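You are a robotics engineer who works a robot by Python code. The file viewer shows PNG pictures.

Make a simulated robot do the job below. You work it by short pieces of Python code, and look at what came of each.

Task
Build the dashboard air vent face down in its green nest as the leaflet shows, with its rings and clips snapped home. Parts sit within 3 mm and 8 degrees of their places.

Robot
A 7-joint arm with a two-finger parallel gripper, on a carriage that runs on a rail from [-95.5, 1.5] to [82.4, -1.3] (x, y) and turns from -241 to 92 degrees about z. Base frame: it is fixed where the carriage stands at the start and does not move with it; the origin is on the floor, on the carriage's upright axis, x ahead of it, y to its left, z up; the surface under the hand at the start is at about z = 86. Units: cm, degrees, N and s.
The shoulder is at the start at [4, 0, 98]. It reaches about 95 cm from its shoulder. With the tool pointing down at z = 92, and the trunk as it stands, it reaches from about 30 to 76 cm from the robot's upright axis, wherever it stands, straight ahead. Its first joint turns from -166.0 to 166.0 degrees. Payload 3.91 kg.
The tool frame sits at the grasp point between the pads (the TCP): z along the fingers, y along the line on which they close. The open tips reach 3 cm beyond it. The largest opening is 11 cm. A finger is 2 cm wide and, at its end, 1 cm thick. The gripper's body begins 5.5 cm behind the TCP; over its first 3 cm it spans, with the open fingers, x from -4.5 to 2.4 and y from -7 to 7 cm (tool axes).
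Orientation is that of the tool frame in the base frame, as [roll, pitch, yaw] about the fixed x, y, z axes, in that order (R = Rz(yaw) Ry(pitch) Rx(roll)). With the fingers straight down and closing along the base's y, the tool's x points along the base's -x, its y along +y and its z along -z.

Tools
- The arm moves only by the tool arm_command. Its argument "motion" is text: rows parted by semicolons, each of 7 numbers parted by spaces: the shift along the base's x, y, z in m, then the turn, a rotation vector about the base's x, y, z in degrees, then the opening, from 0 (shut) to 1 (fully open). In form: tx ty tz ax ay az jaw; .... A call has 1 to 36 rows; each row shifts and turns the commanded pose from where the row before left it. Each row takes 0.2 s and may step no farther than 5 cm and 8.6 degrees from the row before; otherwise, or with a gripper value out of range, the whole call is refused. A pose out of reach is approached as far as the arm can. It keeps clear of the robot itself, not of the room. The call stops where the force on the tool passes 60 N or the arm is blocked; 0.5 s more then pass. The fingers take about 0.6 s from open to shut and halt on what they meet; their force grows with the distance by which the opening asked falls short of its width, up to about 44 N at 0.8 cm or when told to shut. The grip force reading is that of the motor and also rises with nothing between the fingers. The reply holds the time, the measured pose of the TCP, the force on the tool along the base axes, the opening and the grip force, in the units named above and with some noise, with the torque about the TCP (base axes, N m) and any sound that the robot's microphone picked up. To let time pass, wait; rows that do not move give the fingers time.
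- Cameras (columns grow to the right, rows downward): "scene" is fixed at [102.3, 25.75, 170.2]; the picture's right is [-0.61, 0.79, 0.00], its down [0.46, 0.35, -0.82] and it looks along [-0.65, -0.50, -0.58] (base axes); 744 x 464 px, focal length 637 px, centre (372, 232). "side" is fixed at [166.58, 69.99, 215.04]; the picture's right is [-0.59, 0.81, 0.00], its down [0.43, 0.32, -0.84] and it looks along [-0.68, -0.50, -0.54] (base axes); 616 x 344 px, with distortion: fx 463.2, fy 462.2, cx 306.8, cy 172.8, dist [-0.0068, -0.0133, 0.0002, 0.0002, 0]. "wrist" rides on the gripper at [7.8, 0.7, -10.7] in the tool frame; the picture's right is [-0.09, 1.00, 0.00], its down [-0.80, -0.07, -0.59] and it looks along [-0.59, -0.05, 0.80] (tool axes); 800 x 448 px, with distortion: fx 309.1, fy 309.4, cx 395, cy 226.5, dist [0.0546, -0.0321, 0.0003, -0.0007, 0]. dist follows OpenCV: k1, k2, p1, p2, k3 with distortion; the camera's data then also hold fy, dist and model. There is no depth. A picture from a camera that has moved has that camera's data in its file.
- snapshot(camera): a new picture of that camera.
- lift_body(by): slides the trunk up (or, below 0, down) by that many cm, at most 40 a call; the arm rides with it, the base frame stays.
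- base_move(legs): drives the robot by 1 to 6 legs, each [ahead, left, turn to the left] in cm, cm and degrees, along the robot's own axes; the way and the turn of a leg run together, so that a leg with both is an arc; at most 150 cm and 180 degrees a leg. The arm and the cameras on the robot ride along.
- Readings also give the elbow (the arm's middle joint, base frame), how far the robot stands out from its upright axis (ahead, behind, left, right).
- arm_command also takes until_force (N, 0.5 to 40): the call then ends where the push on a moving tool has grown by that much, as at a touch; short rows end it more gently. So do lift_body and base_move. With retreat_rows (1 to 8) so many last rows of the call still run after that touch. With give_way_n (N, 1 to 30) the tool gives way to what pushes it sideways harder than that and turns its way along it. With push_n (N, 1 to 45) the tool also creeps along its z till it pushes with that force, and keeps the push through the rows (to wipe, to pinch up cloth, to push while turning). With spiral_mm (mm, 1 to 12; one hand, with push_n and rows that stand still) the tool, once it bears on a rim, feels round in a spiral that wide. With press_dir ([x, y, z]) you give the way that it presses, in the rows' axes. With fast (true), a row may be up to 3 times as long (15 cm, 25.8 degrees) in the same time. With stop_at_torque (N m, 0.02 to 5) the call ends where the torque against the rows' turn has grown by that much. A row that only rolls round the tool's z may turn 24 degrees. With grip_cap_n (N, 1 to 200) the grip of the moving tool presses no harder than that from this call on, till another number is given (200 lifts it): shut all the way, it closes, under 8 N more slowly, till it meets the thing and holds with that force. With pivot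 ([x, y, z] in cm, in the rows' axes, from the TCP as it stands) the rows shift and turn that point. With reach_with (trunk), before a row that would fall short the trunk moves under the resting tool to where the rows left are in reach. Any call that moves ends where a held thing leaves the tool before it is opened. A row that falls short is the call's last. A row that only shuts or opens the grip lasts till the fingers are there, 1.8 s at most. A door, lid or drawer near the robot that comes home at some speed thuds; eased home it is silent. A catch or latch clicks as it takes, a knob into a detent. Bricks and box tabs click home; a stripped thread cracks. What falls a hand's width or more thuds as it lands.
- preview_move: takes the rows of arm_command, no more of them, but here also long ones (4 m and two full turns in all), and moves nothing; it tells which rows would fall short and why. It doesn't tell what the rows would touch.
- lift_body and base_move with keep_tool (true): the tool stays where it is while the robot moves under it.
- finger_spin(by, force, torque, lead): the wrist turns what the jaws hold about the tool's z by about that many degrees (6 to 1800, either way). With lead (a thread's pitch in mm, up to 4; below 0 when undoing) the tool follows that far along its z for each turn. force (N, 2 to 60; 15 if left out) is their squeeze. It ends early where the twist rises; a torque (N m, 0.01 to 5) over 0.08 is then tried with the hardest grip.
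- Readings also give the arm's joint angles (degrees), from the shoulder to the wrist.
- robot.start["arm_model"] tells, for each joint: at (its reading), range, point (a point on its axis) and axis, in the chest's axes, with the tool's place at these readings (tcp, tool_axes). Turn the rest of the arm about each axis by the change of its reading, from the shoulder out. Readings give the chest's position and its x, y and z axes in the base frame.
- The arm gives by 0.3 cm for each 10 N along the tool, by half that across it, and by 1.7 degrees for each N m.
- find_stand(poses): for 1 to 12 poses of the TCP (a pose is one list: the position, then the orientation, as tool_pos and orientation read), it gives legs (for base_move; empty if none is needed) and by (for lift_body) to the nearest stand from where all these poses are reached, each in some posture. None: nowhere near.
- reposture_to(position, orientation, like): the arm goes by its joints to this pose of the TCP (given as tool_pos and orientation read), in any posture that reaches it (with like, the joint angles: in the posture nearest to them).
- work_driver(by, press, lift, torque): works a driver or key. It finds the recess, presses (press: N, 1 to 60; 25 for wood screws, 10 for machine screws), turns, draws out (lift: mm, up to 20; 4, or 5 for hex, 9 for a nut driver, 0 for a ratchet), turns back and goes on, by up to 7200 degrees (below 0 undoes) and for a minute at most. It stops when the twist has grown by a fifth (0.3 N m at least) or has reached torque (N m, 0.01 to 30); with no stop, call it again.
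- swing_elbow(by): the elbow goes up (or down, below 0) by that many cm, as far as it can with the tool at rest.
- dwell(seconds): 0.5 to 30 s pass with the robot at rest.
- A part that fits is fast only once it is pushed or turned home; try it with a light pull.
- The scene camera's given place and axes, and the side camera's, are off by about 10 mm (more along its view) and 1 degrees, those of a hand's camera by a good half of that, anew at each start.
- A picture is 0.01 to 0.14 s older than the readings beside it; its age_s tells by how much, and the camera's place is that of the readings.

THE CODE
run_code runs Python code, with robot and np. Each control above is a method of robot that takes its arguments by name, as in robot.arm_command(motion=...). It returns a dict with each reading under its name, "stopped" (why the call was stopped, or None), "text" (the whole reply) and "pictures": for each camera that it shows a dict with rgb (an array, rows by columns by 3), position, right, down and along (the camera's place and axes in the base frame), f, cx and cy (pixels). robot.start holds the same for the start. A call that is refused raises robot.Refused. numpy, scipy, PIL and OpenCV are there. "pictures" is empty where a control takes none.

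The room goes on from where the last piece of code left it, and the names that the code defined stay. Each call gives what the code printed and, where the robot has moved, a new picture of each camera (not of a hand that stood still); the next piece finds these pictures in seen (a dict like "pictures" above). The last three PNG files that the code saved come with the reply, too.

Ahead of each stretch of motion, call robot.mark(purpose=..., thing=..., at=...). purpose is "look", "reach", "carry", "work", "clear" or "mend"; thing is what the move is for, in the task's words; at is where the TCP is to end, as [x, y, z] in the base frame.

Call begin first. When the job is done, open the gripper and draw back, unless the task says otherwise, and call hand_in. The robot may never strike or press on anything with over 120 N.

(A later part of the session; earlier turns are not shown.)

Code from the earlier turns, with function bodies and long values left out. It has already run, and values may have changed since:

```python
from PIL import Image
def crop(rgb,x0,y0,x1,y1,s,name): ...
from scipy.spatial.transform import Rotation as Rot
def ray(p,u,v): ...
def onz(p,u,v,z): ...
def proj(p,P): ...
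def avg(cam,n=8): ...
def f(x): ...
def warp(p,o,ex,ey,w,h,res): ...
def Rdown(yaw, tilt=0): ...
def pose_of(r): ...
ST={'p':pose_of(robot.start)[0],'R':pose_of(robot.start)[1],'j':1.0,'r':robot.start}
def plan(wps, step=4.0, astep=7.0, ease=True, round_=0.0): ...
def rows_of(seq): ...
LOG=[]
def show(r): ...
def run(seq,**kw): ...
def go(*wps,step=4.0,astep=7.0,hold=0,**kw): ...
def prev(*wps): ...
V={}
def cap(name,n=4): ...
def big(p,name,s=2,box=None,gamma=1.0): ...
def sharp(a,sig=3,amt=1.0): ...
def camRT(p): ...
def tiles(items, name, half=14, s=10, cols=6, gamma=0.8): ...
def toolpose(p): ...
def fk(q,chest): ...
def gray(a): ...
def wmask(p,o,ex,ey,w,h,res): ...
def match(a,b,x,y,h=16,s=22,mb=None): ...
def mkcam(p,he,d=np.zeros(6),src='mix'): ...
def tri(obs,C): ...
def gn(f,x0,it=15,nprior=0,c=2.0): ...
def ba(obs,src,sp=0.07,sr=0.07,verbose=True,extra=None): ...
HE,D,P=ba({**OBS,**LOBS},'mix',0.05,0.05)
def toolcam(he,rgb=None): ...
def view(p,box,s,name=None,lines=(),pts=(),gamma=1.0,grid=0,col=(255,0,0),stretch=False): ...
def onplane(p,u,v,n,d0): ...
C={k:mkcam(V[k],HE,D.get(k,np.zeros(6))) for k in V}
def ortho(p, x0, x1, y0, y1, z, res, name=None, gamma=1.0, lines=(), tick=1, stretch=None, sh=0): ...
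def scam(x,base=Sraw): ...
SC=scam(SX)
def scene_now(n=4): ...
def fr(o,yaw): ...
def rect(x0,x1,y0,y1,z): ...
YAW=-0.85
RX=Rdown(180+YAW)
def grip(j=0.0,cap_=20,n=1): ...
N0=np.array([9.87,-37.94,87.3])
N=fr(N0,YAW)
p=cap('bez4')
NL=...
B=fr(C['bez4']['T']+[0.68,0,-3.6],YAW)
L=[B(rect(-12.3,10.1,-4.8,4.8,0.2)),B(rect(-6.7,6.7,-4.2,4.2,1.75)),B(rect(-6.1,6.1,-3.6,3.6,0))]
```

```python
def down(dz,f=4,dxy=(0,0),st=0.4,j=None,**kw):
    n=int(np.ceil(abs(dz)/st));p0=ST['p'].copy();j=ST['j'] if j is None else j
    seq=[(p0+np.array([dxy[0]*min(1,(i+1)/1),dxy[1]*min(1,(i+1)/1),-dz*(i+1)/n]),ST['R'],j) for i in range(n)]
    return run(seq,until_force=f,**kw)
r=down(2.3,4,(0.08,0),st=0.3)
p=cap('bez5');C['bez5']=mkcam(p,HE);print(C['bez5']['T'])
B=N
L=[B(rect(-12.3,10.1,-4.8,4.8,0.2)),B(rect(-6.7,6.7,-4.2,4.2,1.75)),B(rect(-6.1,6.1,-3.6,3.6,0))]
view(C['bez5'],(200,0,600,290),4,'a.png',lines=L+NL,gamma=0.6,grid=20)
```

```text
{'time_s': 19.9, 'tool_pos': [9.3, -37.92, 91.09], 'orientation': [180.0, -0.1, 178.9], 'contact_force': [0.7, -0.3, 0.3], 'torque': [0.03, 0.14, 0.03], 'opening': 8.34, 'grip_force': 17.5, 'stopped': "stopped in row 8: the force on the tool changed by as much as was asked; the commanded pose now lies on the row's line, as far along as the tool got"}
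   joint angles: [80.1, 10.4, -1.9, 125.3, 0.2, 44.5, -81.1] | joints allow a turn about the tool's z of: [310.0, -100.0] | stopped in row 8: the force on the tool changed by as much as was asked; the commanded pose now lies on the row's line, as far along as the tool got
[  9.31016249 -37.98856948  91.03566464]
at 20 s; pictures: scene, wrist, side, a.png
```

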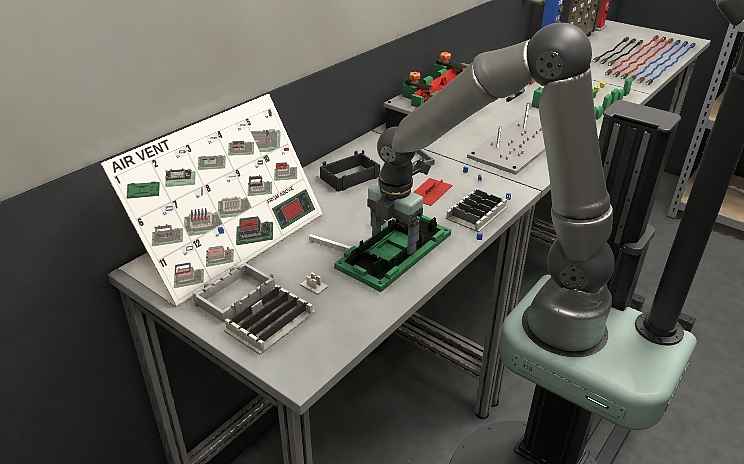

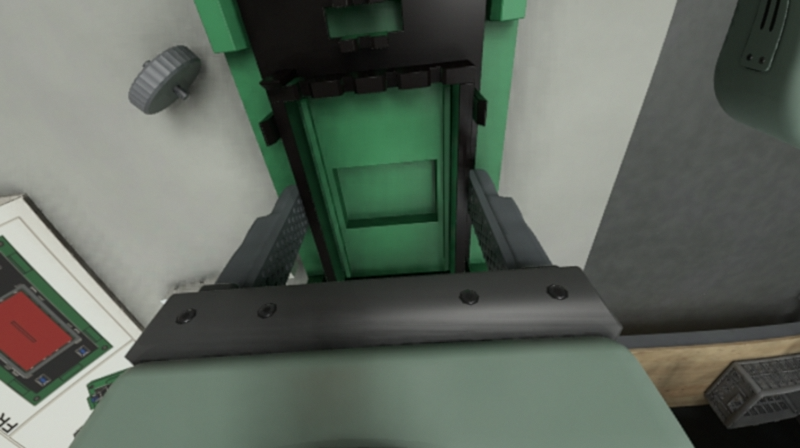

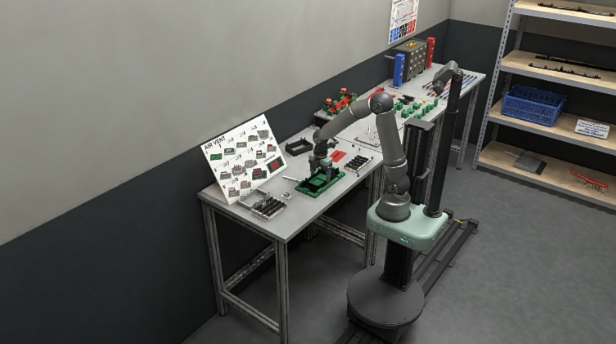

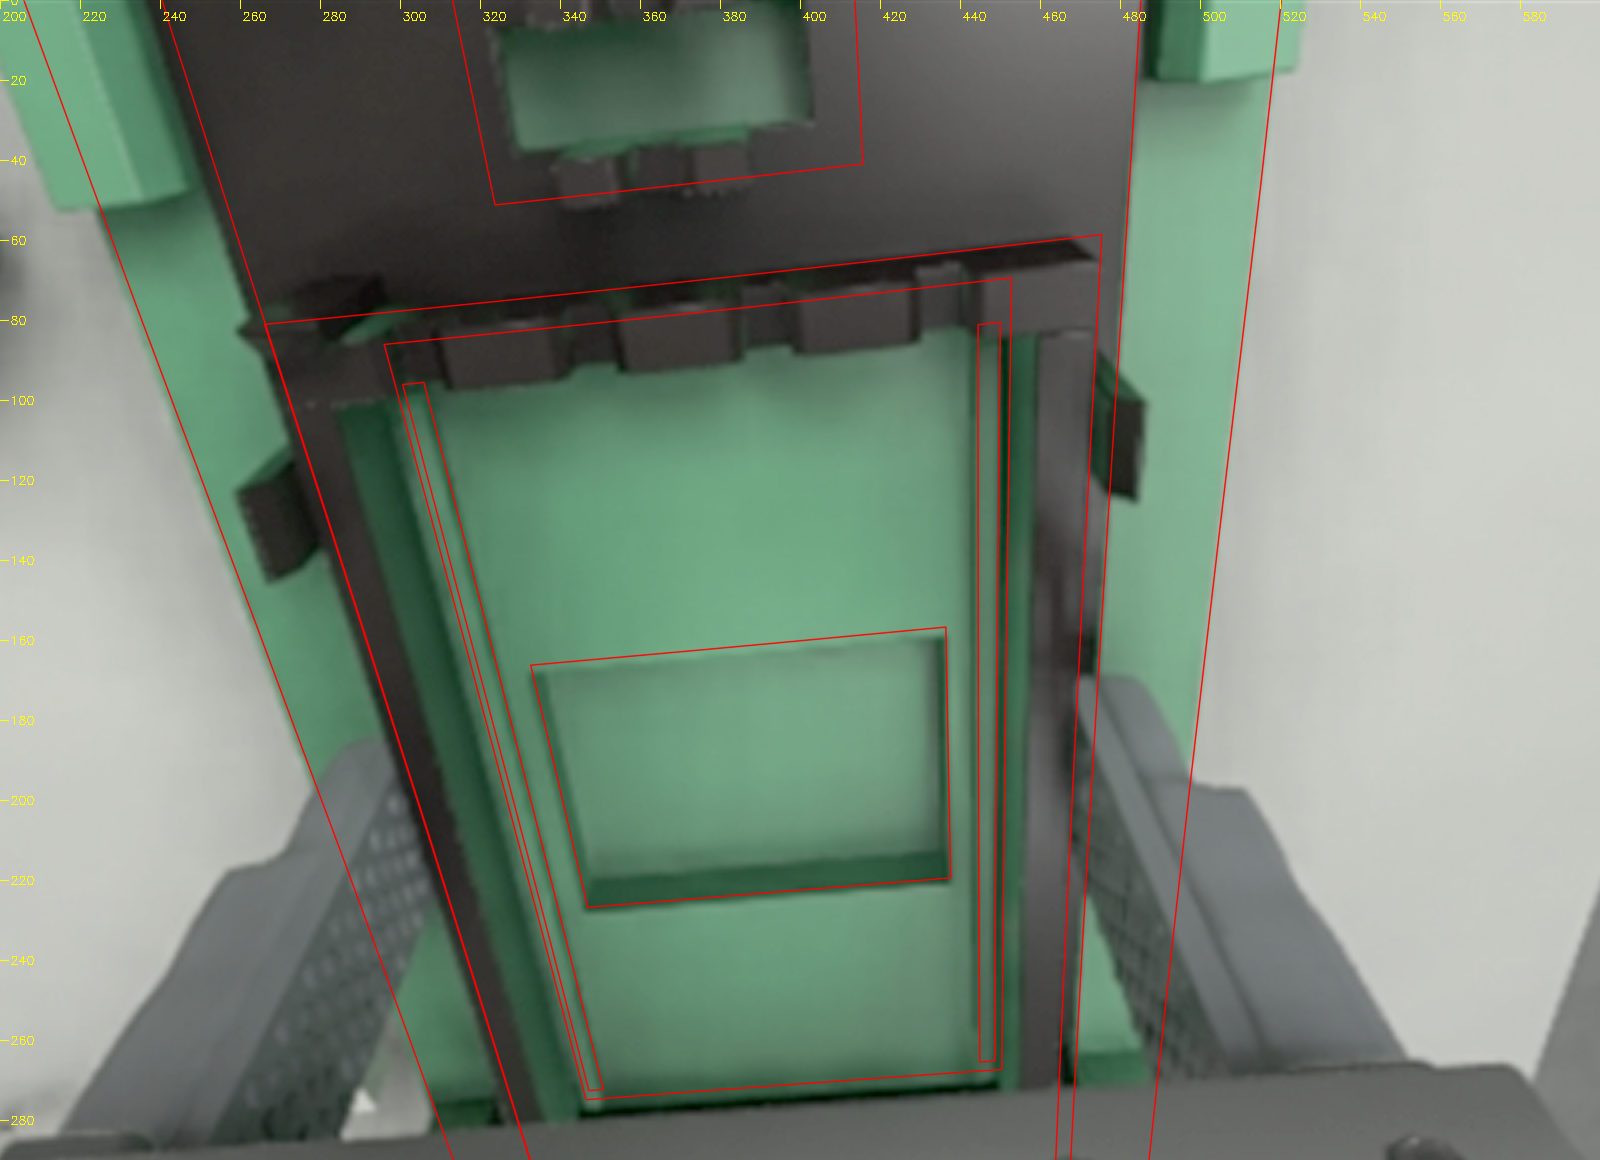

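```python
def run(seq,**kw):
    rows=rows_of(seq); assert len(rows)<=36,len(rows)
    p0,Rs=ST['p'].copy(),ST['R']
    r=robot.arm_command(motion='; '.join(rows),**kw)
    ST['p'],ST['R'],ST['j']=seq[-1];ST['r']=r;LOG.append(r['text'])
    if r['stopped']:
        m=np.array(r['tool_pos']);pts=[(p0,Rs,seq[0][2])]+list(seq);best=None
        for a,b in zip(pts[:-1],pts[1:]):
            d=b[0]-a[0];t=np.clip((m-a[0])@d/(d@d+1e-12),0,1);q=a[0]+t*d;e=np.linalg.norm(q-m)
            if best is None or e<best[0]:best=(e,q,Rot.from_rotvec((b[1]*a[1].inv()).as_rotvec()*t)*a[1],b[2])
        ST['p'],ST['R'],ST['j']=best[1:]
    show(r);return r
def show(r):
    print(r['time_s'],'pos',r['tool_pos'],'ori',r['orientation'],'F',r['contact_force'],'T',r['torque'],'open',r['opening'],'grip',r['grip_force'],'STOP' if r['stopped'] else '')
    ex=[l[:110] for l in r['text'].split('\n') if not l.startswith(('time_s','tool_pos','orientation','contact_force','torque','opening','grip_force','elbow','trunk','robot x','stands','chest','joints allow'))]
    print('  ',' | '.join(ex))
def capc(name,n=4):
    p=cap(name,n);C[name]=mkcam(p,HE);return C[name]
ST['p']=np.array([9.27,-37.93,91.05]);ST['R']=RX
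robot.mark(purpose='clear',thing='bezel',at=[11,-38.5,96.5])
r=go((None,None,0.87))
r=go(([9.27,-37.93,94.5],RX,0.87),([12,-40.5,96],Rdown(150),0.87),step=3)
p=capc('bez6',8);view(p,(150,0,650,290),3.2,'a.png',gamma=0.55,grid=20)
```

```text
20.6 pos [9.5, -37.96, 91.03] ori [180.0, -0.1, 178.9] F [-1.0, 0.5, 0.7] T [0.0, 0.02, 0.01] open 9.55 grip 0.1 
   mean force: [-1.1, 0.04, 0.13] | joint angles: [80.0, 10.4, -1.8, 125.2, 0.2, 44.5, -80.9]
22.5 pos [12.14, -40.76, 96.04] ori [-180.0, -0.3, 149.9] F [0.4, 0.3, 0.4] T [-0.03, 0.02, 0.02] open 9.55 grip 0.0 
   joint angles: [74.7, 10.1, -4.3, 116.2, 0.7, 53.9, -49.3]
at 22 s; pictures: scene, wrist, side, a.png
```

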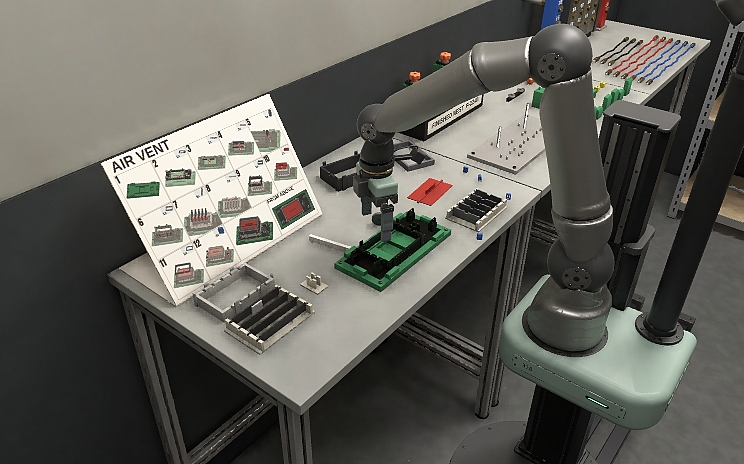

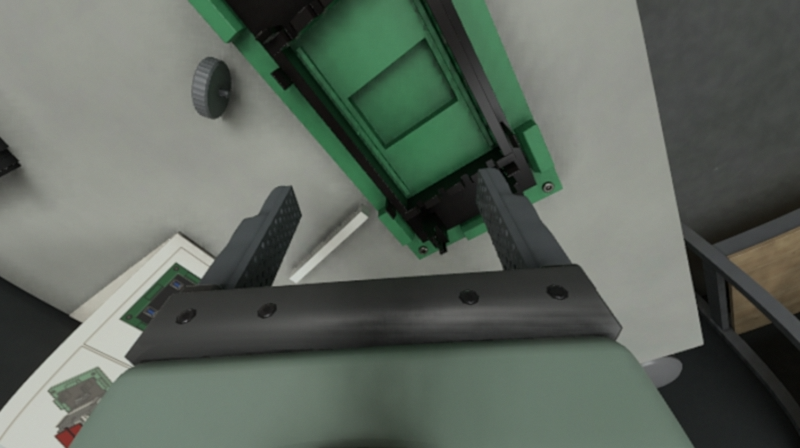

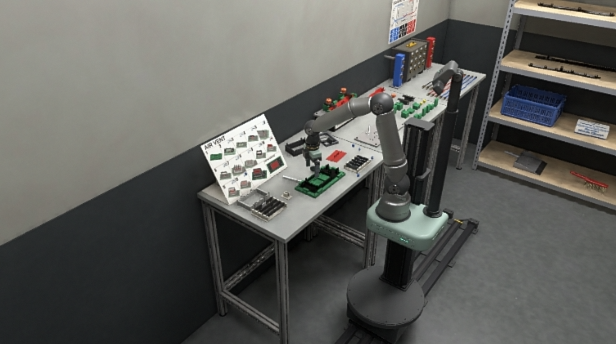

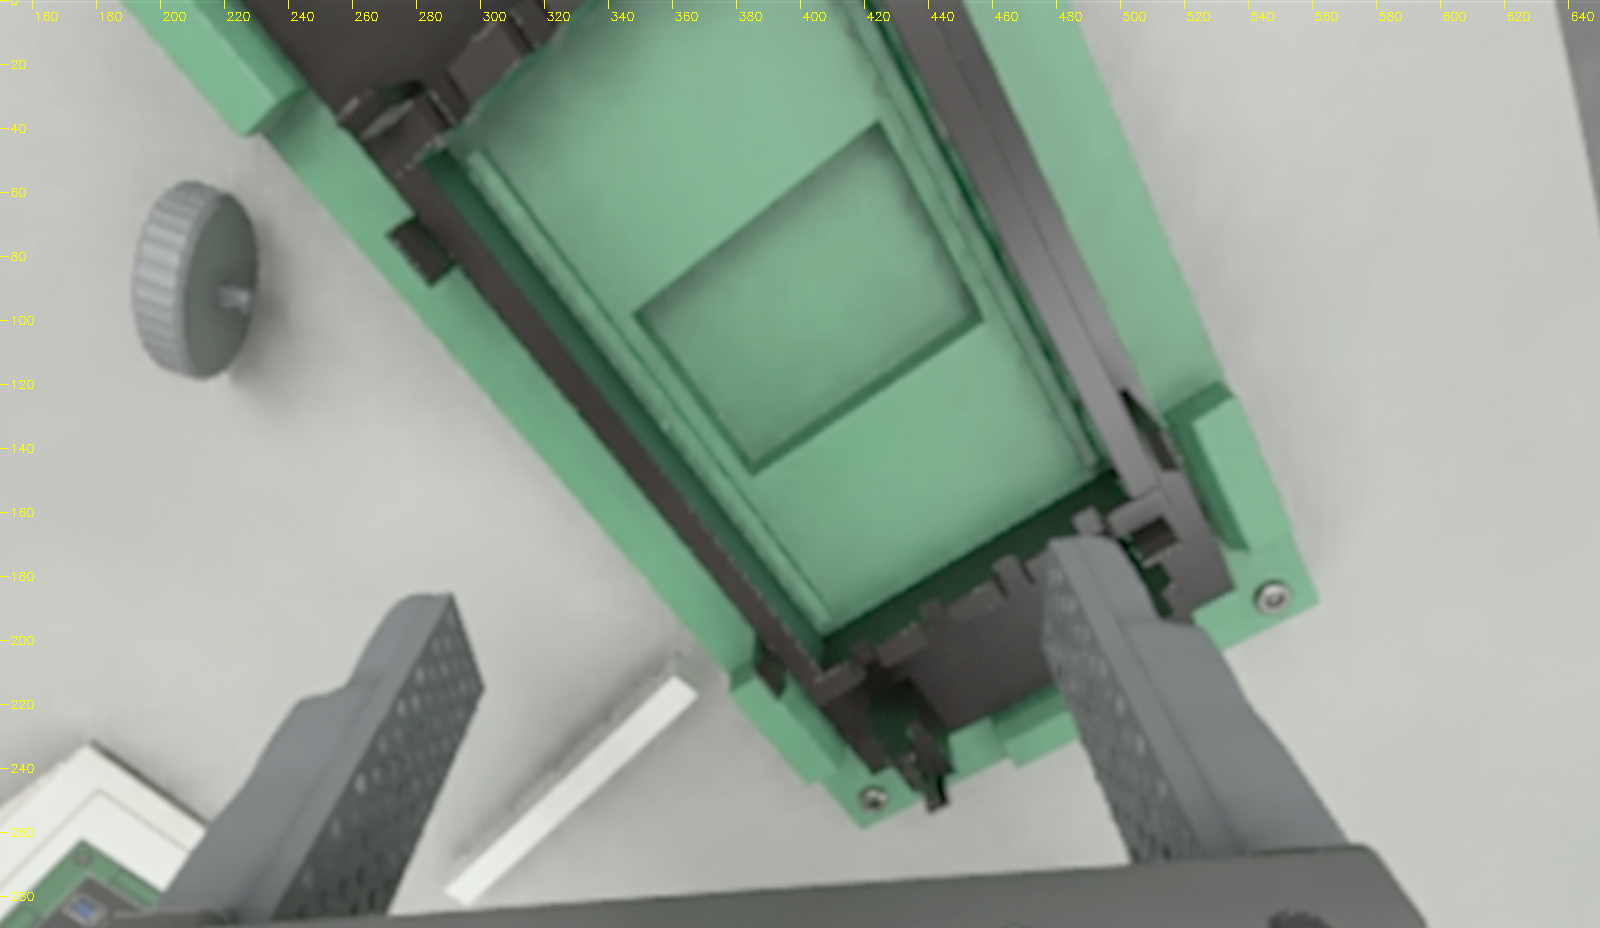

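```python
print(C['bez6']['T'],toolpose(V['bez6'])[0])
N0=np.array([9.87,-37.94,87.4]);N=fr(N0,YAW)
def slotwall(F,x,h=1.75,d=0.55,w=0.55,ys=(-2.7,-0.9,0.9,2.7),W=4.2):
    pts=[(x,-W,h)]
    for y in ys:pts+=[(x,y-w/2,h),(x,y-w/2,h-d),(x,y+w/2,h-d),(x,y+w/2,h)]
    return F(pts+[(x,W,h)])
L=[slotwall(N,6.1),slotwall(N,-6.1),N(rect(-6.1,6.1,-3.6,3.6,0)),N(rect(-6.1,6.1,-3.6,3.6,1.75)),N(rect(-12.3,10.1,-4.8,4.8,0.2))]
a=view(C['bez6'],(390,130,550,250),10,gamma=0.7,grid=10,stretch=(0,120));b=view(C['bez6'],(390,130,550,250),10,lines=L,gamma=0.7,grid=10,stretch=(0,120))
Image.fromarray(a).save('a.png');Image.fromarray(b).save('b.png')
view(C['bez2'],(10,110,290,330),5.5,'c.png',gamma=0.6,grid=20)
```

```text
[ 12.0856078  -40.74079128  95.99077497] [ 12.0312156  -40.72158257  95.94154993]
at 22 s; pictures: a.png, b.png, c.png
```

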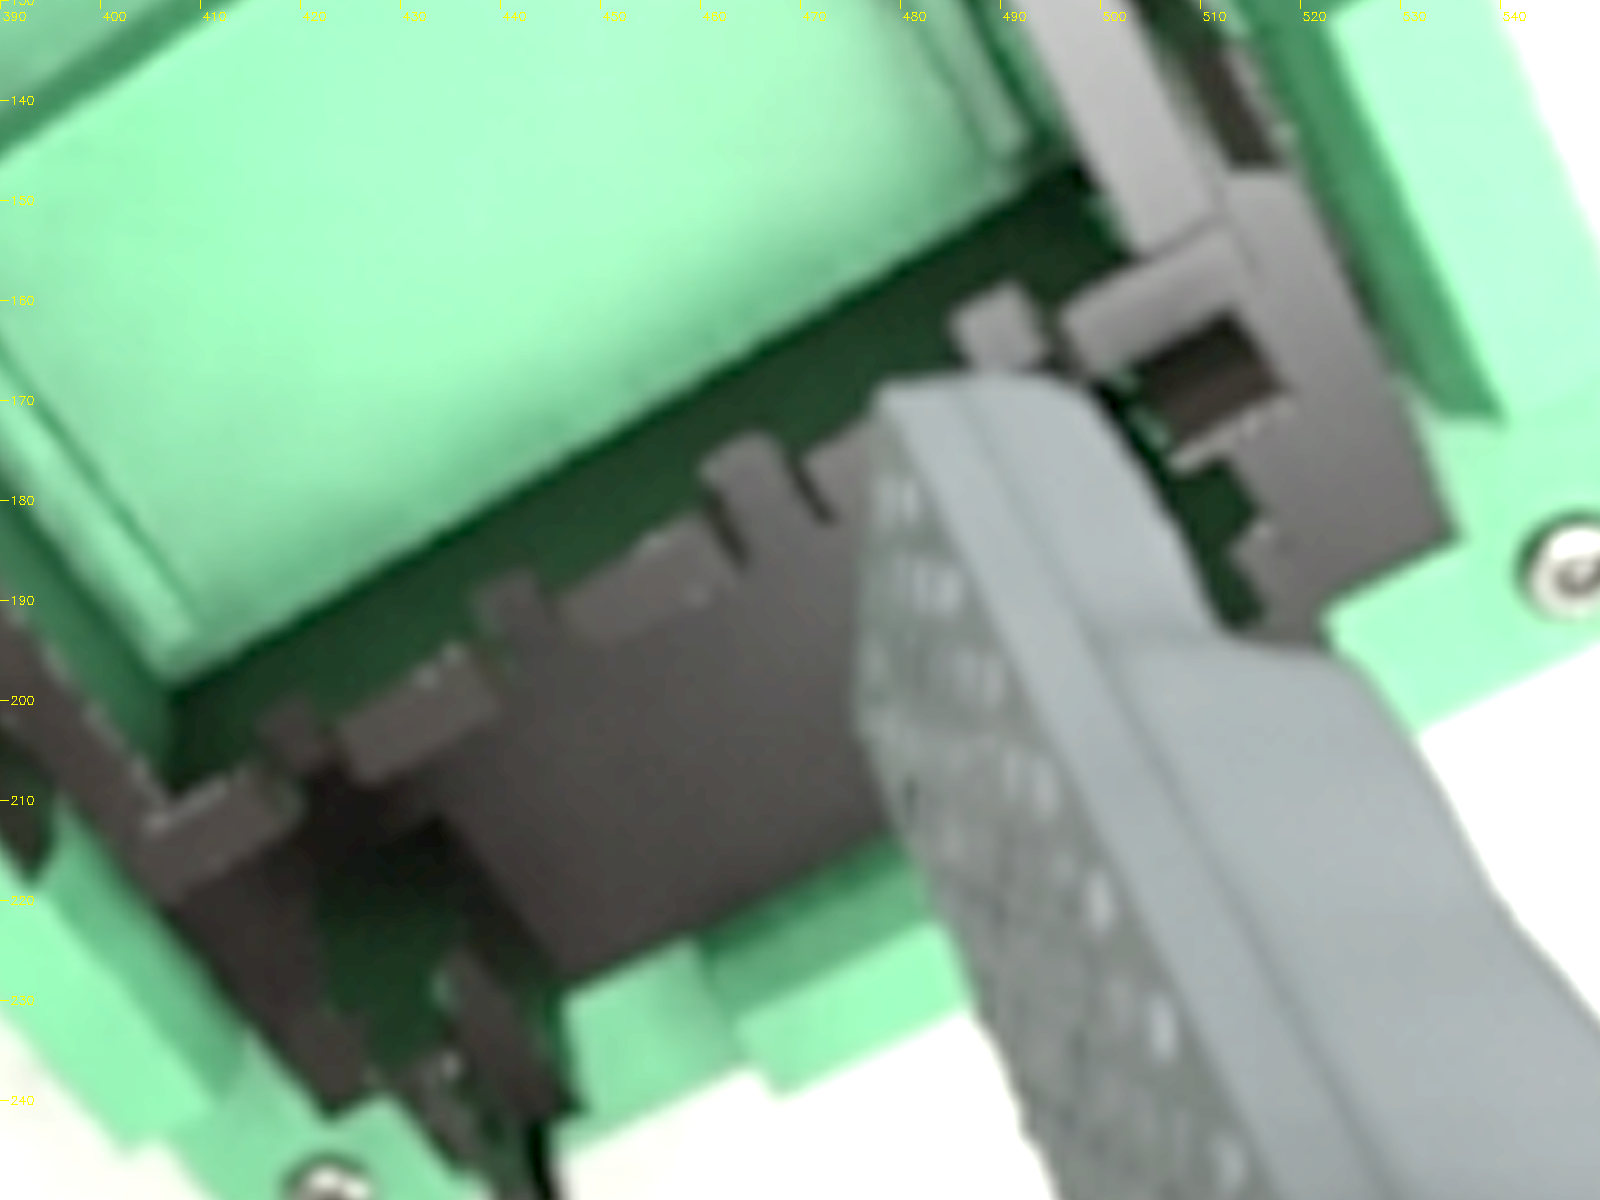

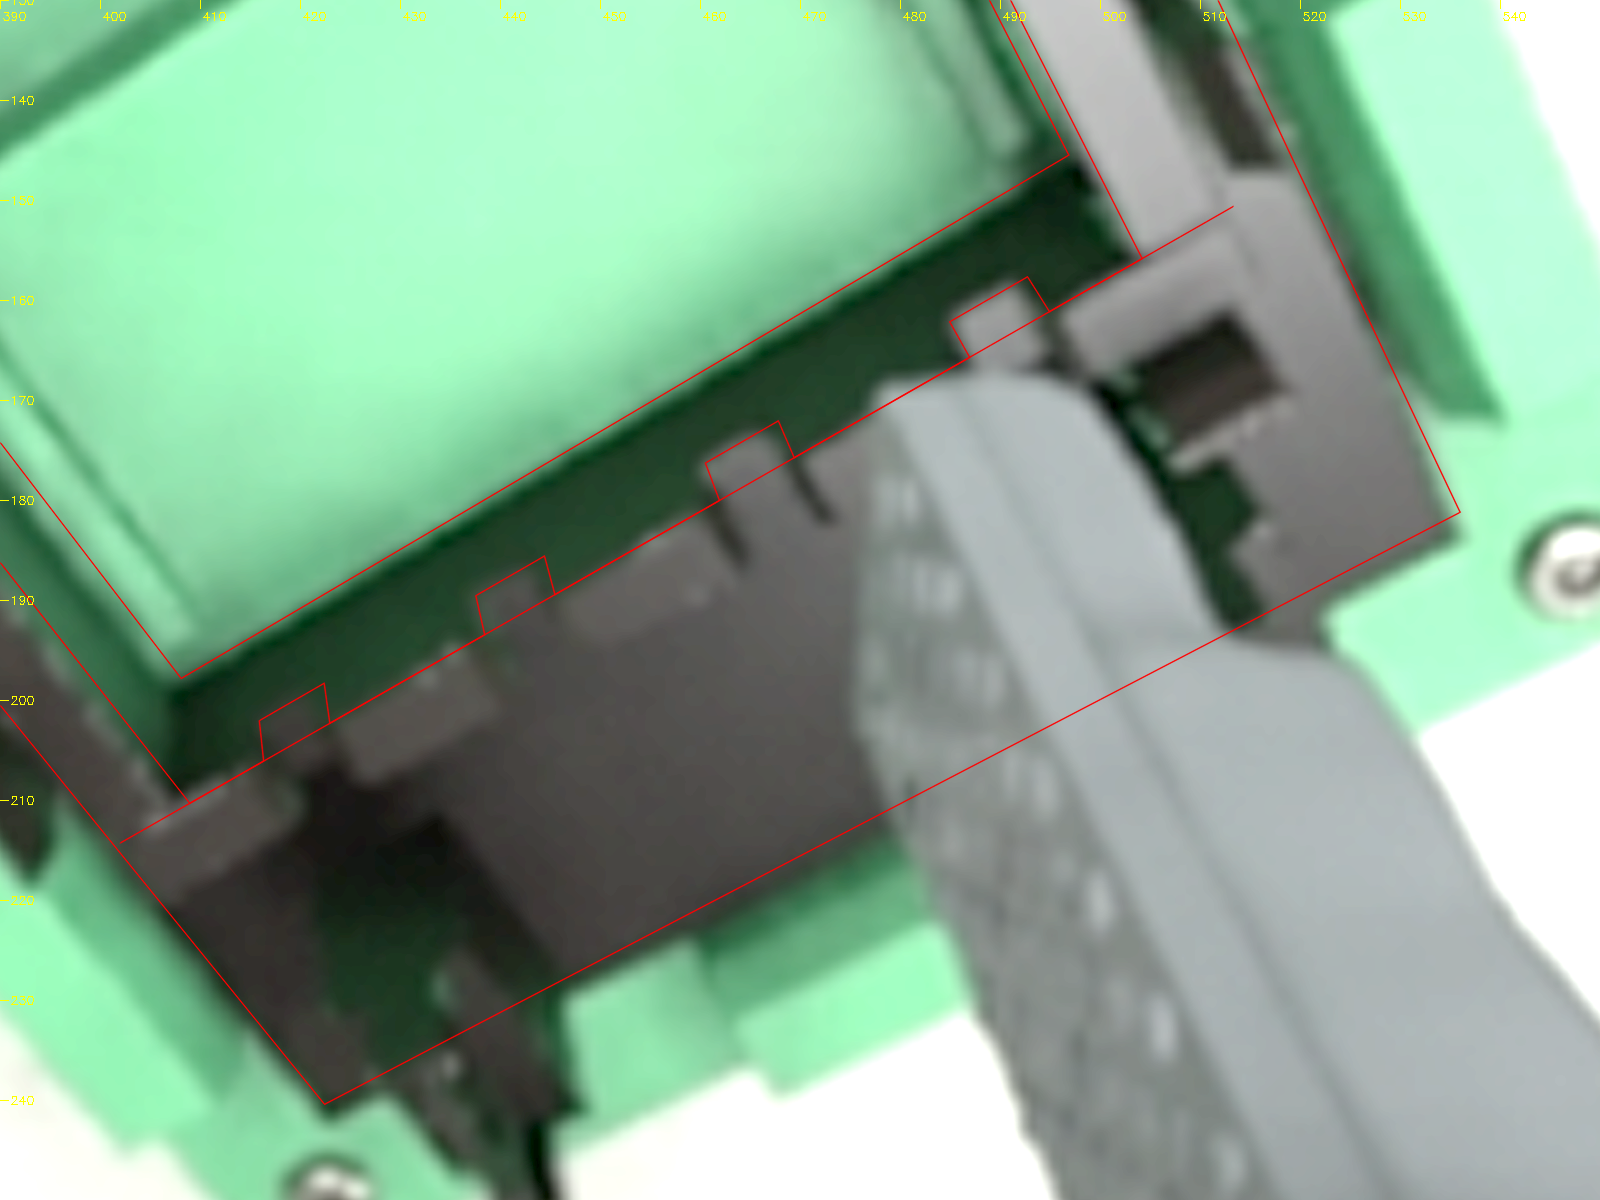

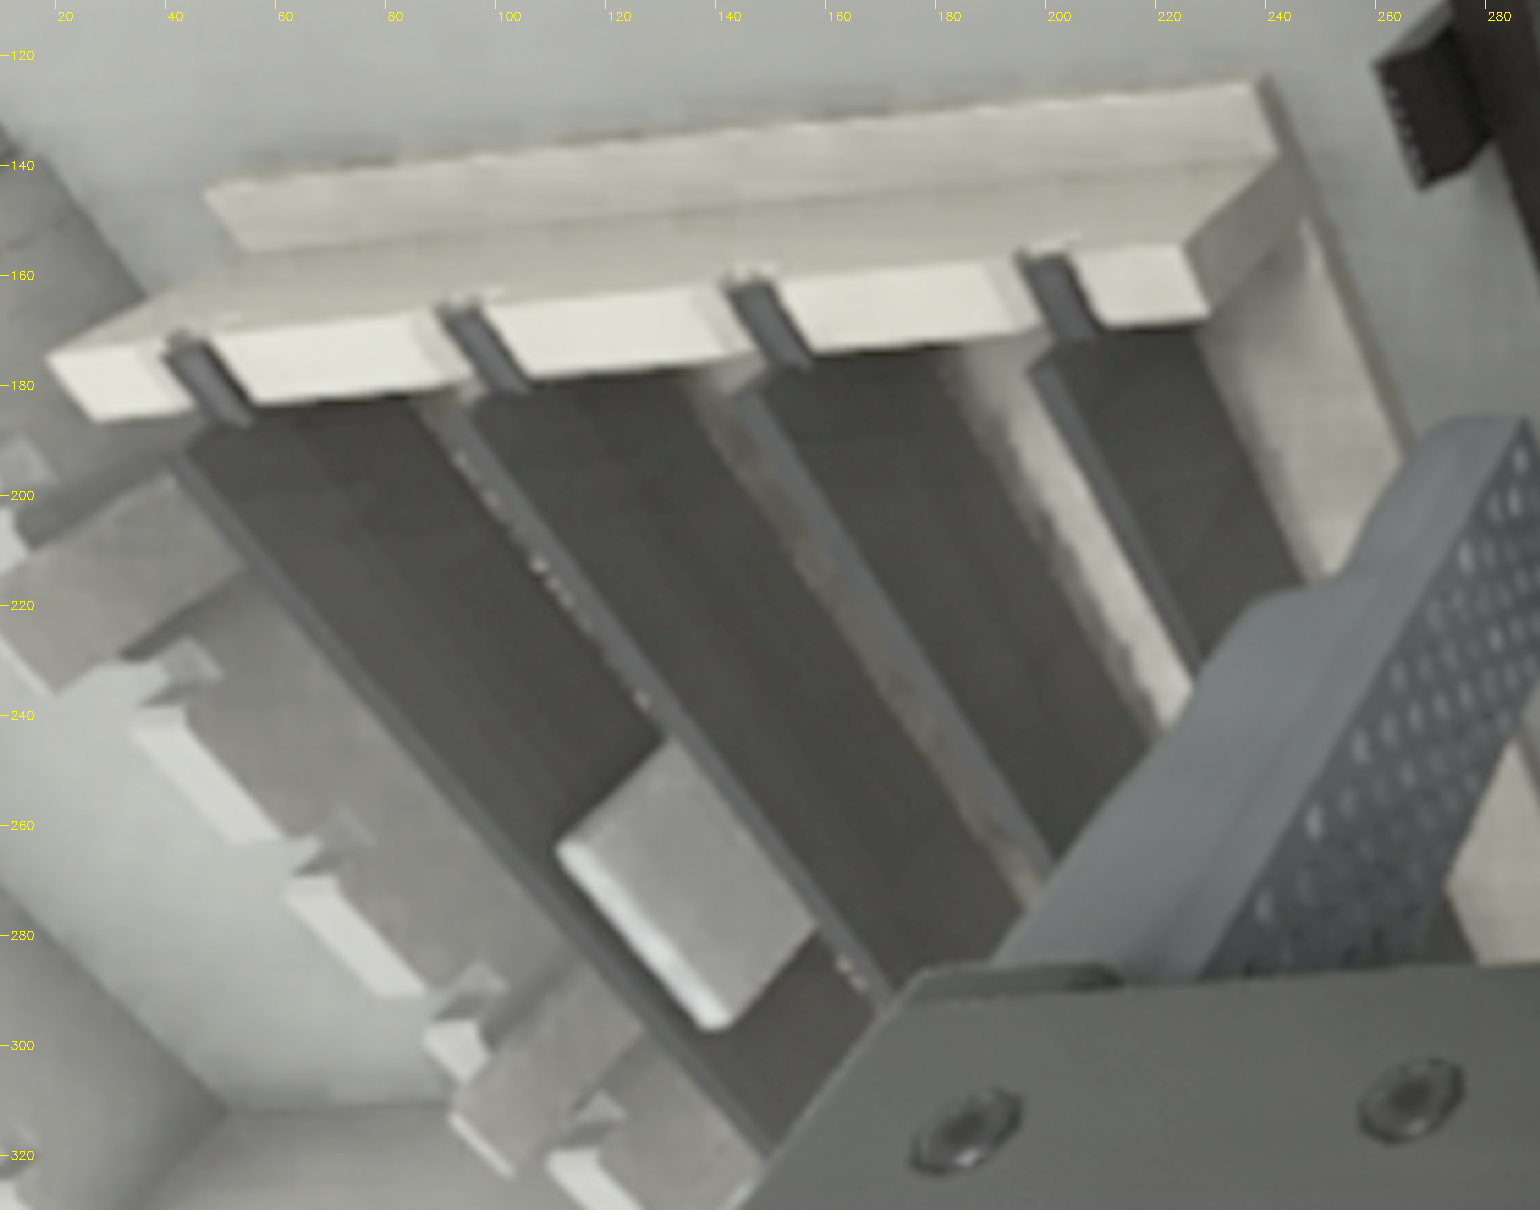

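```python
def T3(o):
    P=tri(o,C);e=max(np.linalg.norm(proj(C[k],P)[0]-uv) for k,uv in o.items());return P,e
for n,o in {'railA':{'rack1':(325,36.5),'bez1':(314.5,115.5),'bez2':(225,154.3)},'railB':{'rack1':(334.3,39.3),'bez1':(315.3,124.3),'bez2':(229.7,167.7)},
  'railC':{'rack1':(308,176),'bez1':(182.5,125),'bez2':(18.5,175)},'railD':{'rack1':(315.7,178.3),'bez1':(185.5,133.3),'bez2':(27.5,186.7)},
  'rail2':{'rack1':(521.7,99.5),'bez1':(346,254.3)},'rail2b':{'rack1':(514,97),'bez1':(346,250)},
  'knobA':{'rack1':(378,179),'bez1':(228.5,191),'bez2':(111.5,264.5)},'knobB':{'rack1':(409.7,186.5),'bez2':(138.5,297)}}.items():
    P,e=T3(o);print(n,P.round(2),round(e,1))
```

```text
railA [ 35.2  -38.19  88.49] 1.5
railB [ 35.77 -38.2   88.62] 1.0
railC [ 35.02 -47.71  88.62] 1.3
railD [ 35.62 -47.78  88.6 ] 0.8
rail2 [ 48.49 -38.46  88.37] 0.2
rail2b [ 47.92 -38.4   88.38] 1.0
knobA [ 40.33 -46.44  88.95] 1.3
knobB [ 42.87 -46.48  88.95] 1.7
at 22 s; pictures: none, as the robot has not moved
```

```python
def slat(F,y,top,h=1.8,pin=0.45,t=0.3,l=5.9,pl=6.7):
    return [F([(-l,y-t/2,top),(l,y-t/2,top),(l,y+t/2,top),(-l,y+t/2,top),(-l,y-t/2,top)]),F([(-l,y+t/2,top),(-l,y+t/2,top-h),(l,y+t/2,top-h),(l,y+t/2,top)]),F([(-pl,y,top-pin),(-l,y,top-pin)]),F([(pl,y,top-pin),(l,y,top-pin)])]
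K=fr([41.77,-43.05,86.0],YAW)
L=sum([slat(K,y,2.85) for y in(-3.6,-1.2,1.2,3.6)],[])+[K(rect(-6.7,-6.1,-4.78,4.78,2.5)),K(rect(6.1,6.7,-4.78,4.78,2.5))]
view(C['bez2'],(10,110,290,330),5.5,'a.png',gamma=0.6,grid=20,lines=L)
view(C['rack1'],(295,20,535,225),6.5,'b.png',gamma=0.6,grid=20,lines=L)
view(SC,(215,275,325,360),13,'c.png',lines=L,gamma=0.6,grid=10)
```

```text
at 22 s; pictures: a.png, b.png, c.png
```

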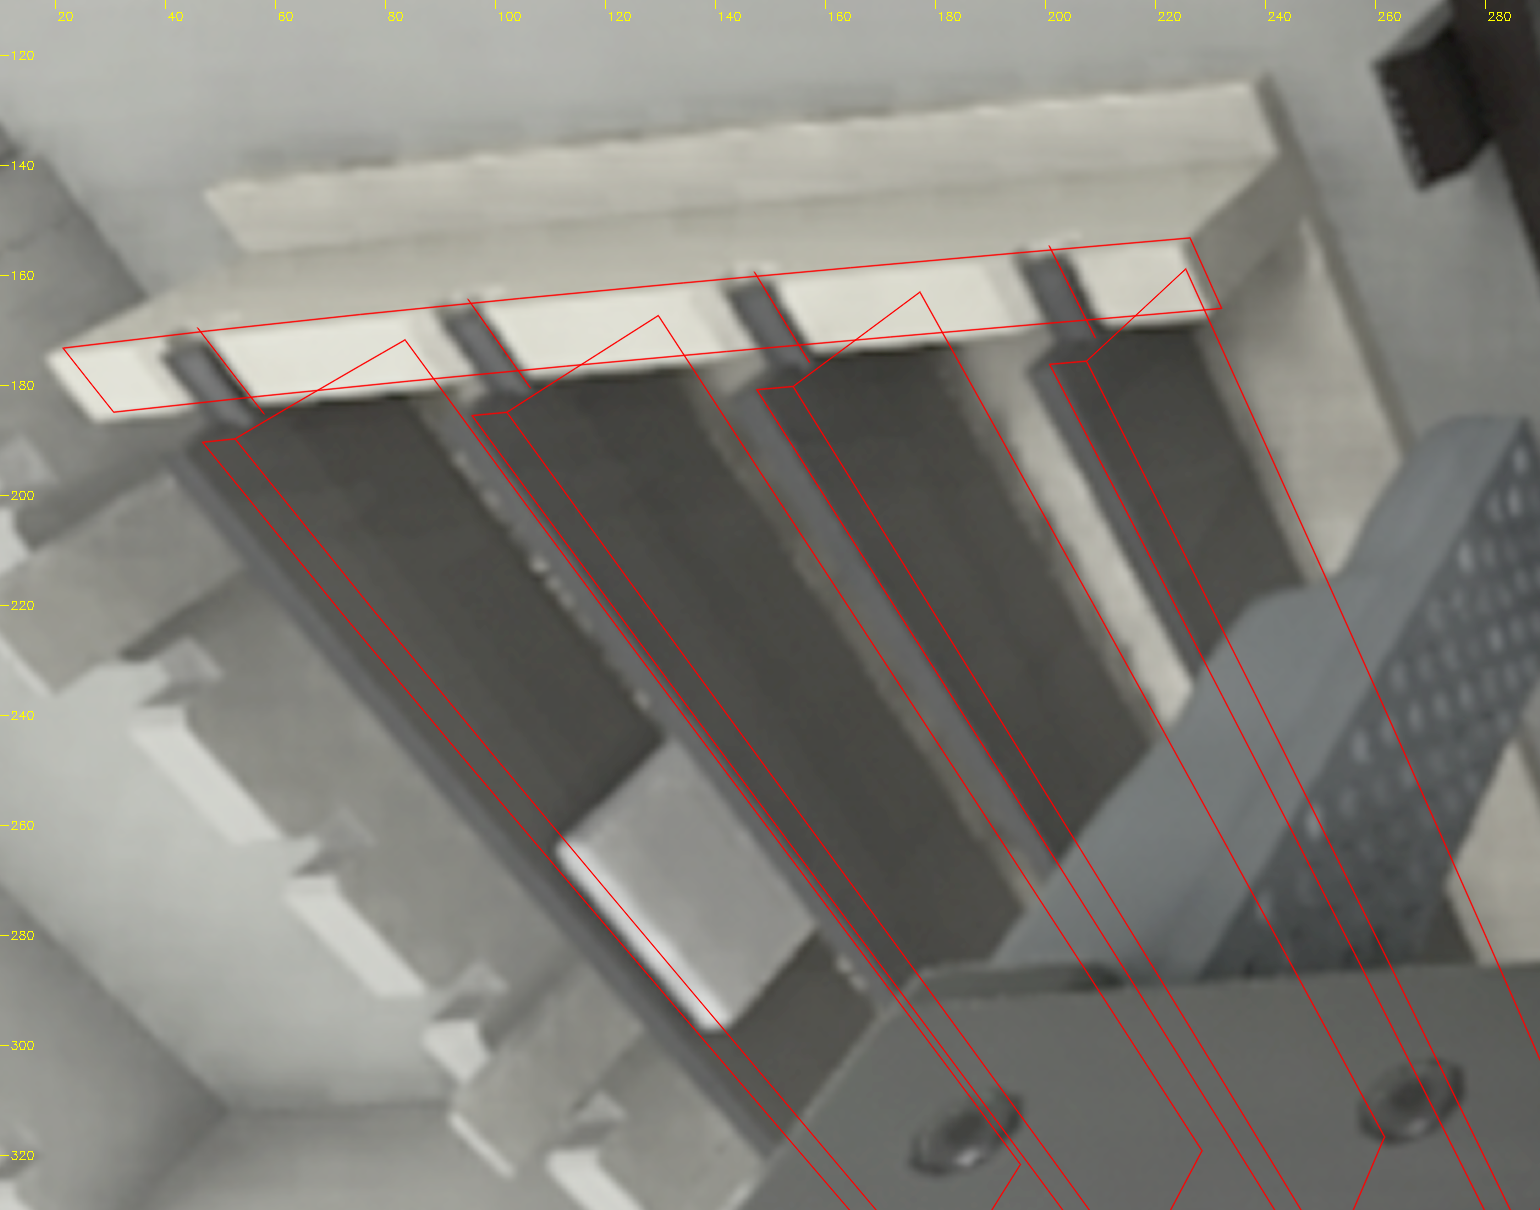

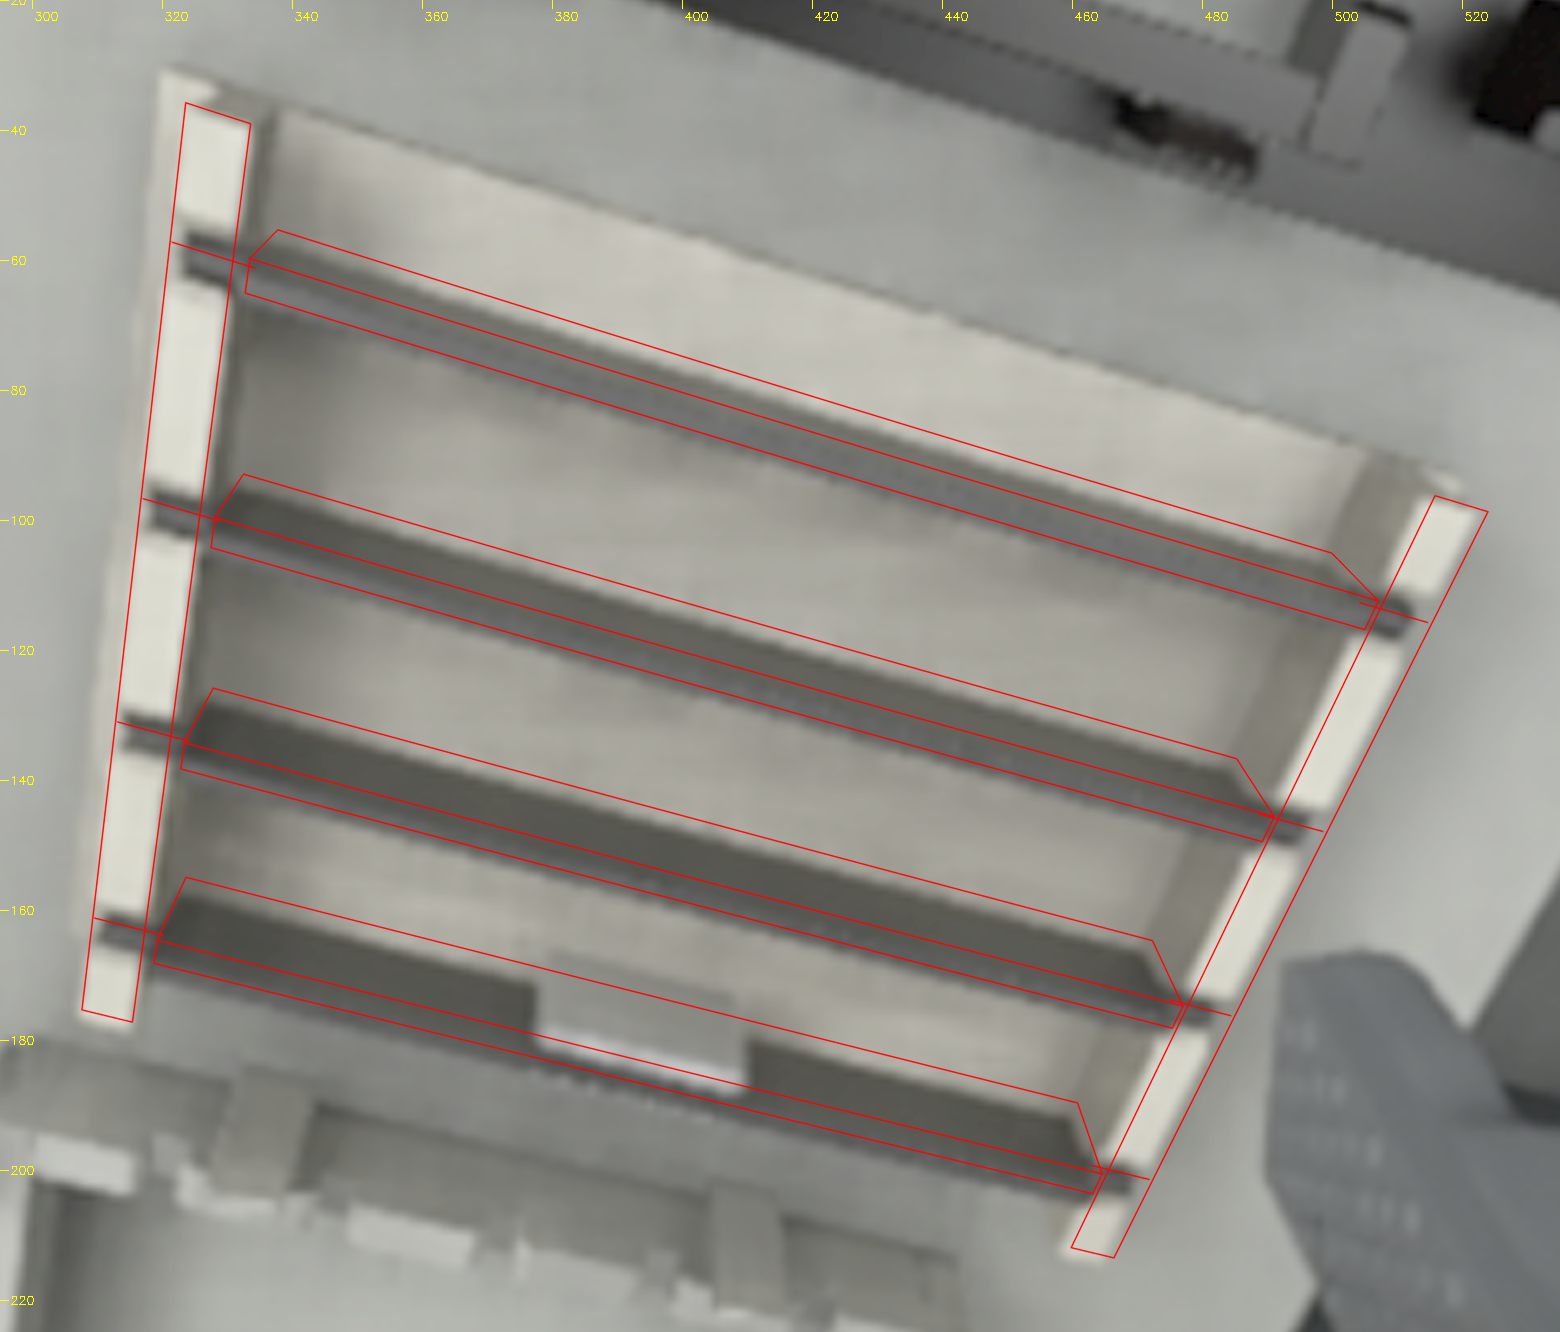

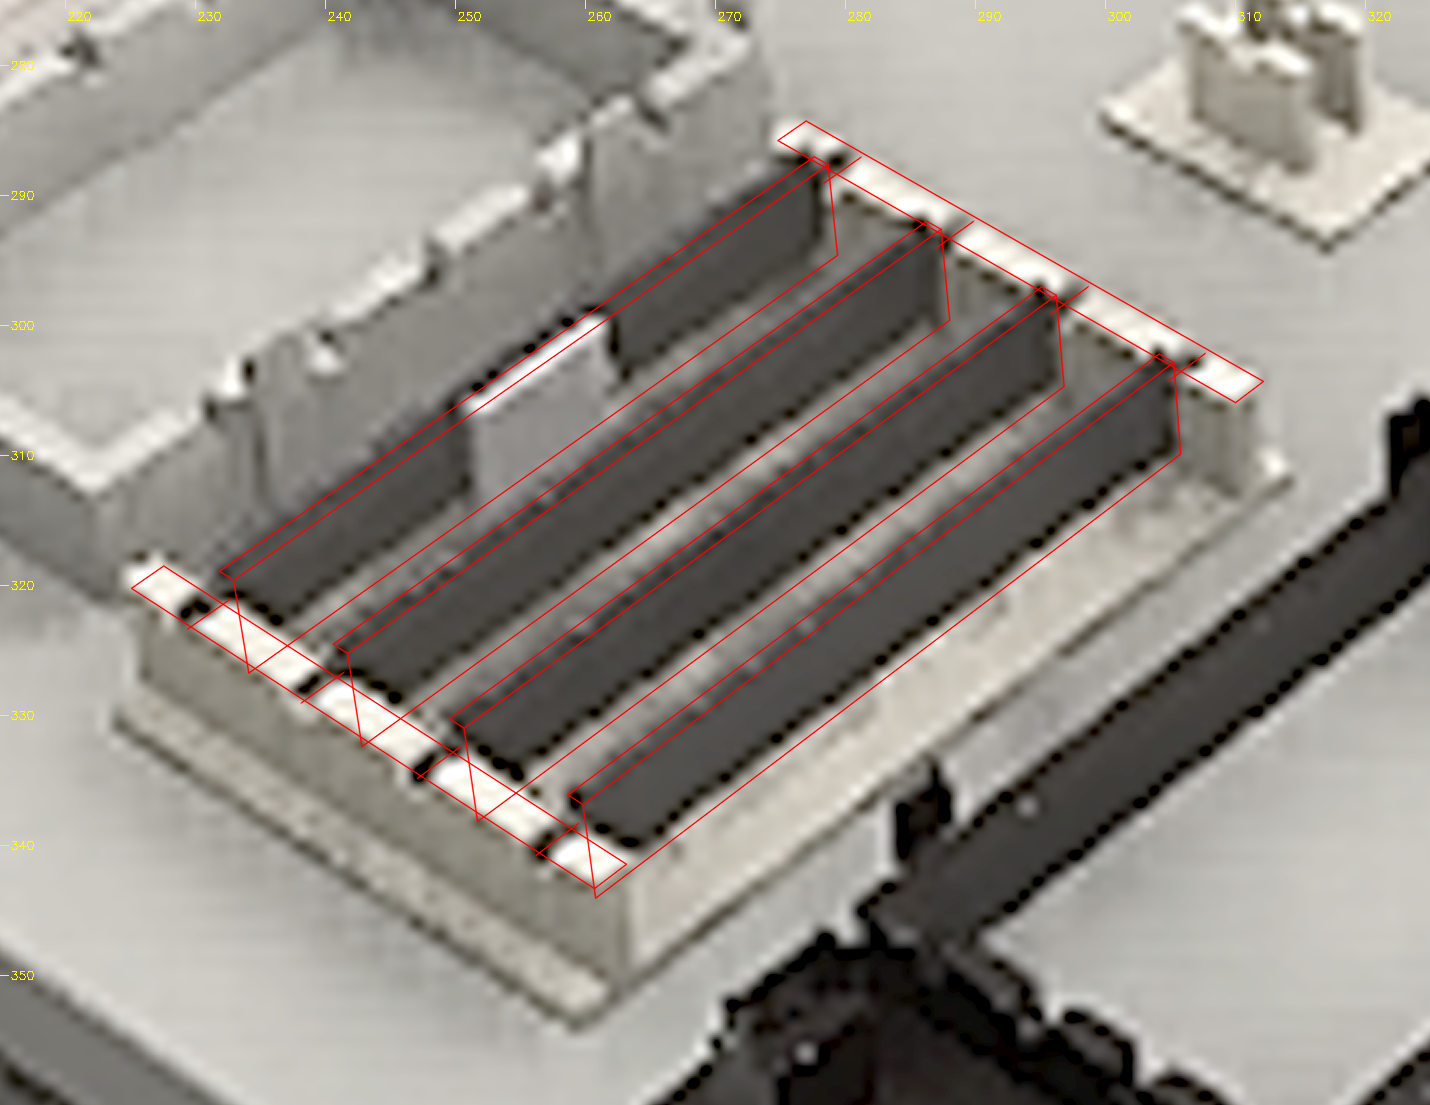

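```python
K=fr([41.72,-43.12,86.0],YAW)
def slat(F,y,top,h=1.6,pin=0.5,t=0.3,l=5.85,pl=6.55,x=0):
    return [F([(x-l,y-t/2,top),(x+l,y-t/2,top),(x+l,y+t/2,top),(x-l,y+t/2,top),(x-l,y-t/2,top)]),F(rect(x-pl,x-l,y-0.2,y+0.2,top-pin)),F(rect(x+l,x+pl,y-0.2,y+0.2,top-pin))]
g=K([0,-3.6,0]);print(g)
robot.mark(purpose='reach',thing='slat with the knob',at=[g[0],g[1],90.85])
r=go(([38,-46,96],RX,0.2),([g[0],g[1],93.2],RX,0.16),hold=1)
p=capc('s1a');print(p['T'])
L=sum([slat(K,y,2.88) for y in(-3.6,-1.2,1.2,3.6)],[])+[K(rect(-6.7,-6.1,-4.78,4.78,2.5))]
view(p,(300,40,520,280),5,'a.png',gamma=0.6,grid=20,lines=L)
```

```text
[ 41.66659488 -46.71960385  86.        ]
25.2 pos [41.89, -46.94, 93.29] ori [179.9, -0.2, 179.2] F [-0.3, 0.0, -1.1] T [0.0, 0.01, 0.03] open 4.27 grip 0.0 
   joint angles: [55.7, 37.8, 7.4, 77.8, -5.2, 64.9, -46.8]
[ 41.8254906  -46.87361305  93.19484344]
at 25 s; pictures: scene, wrist, side, a.png
```

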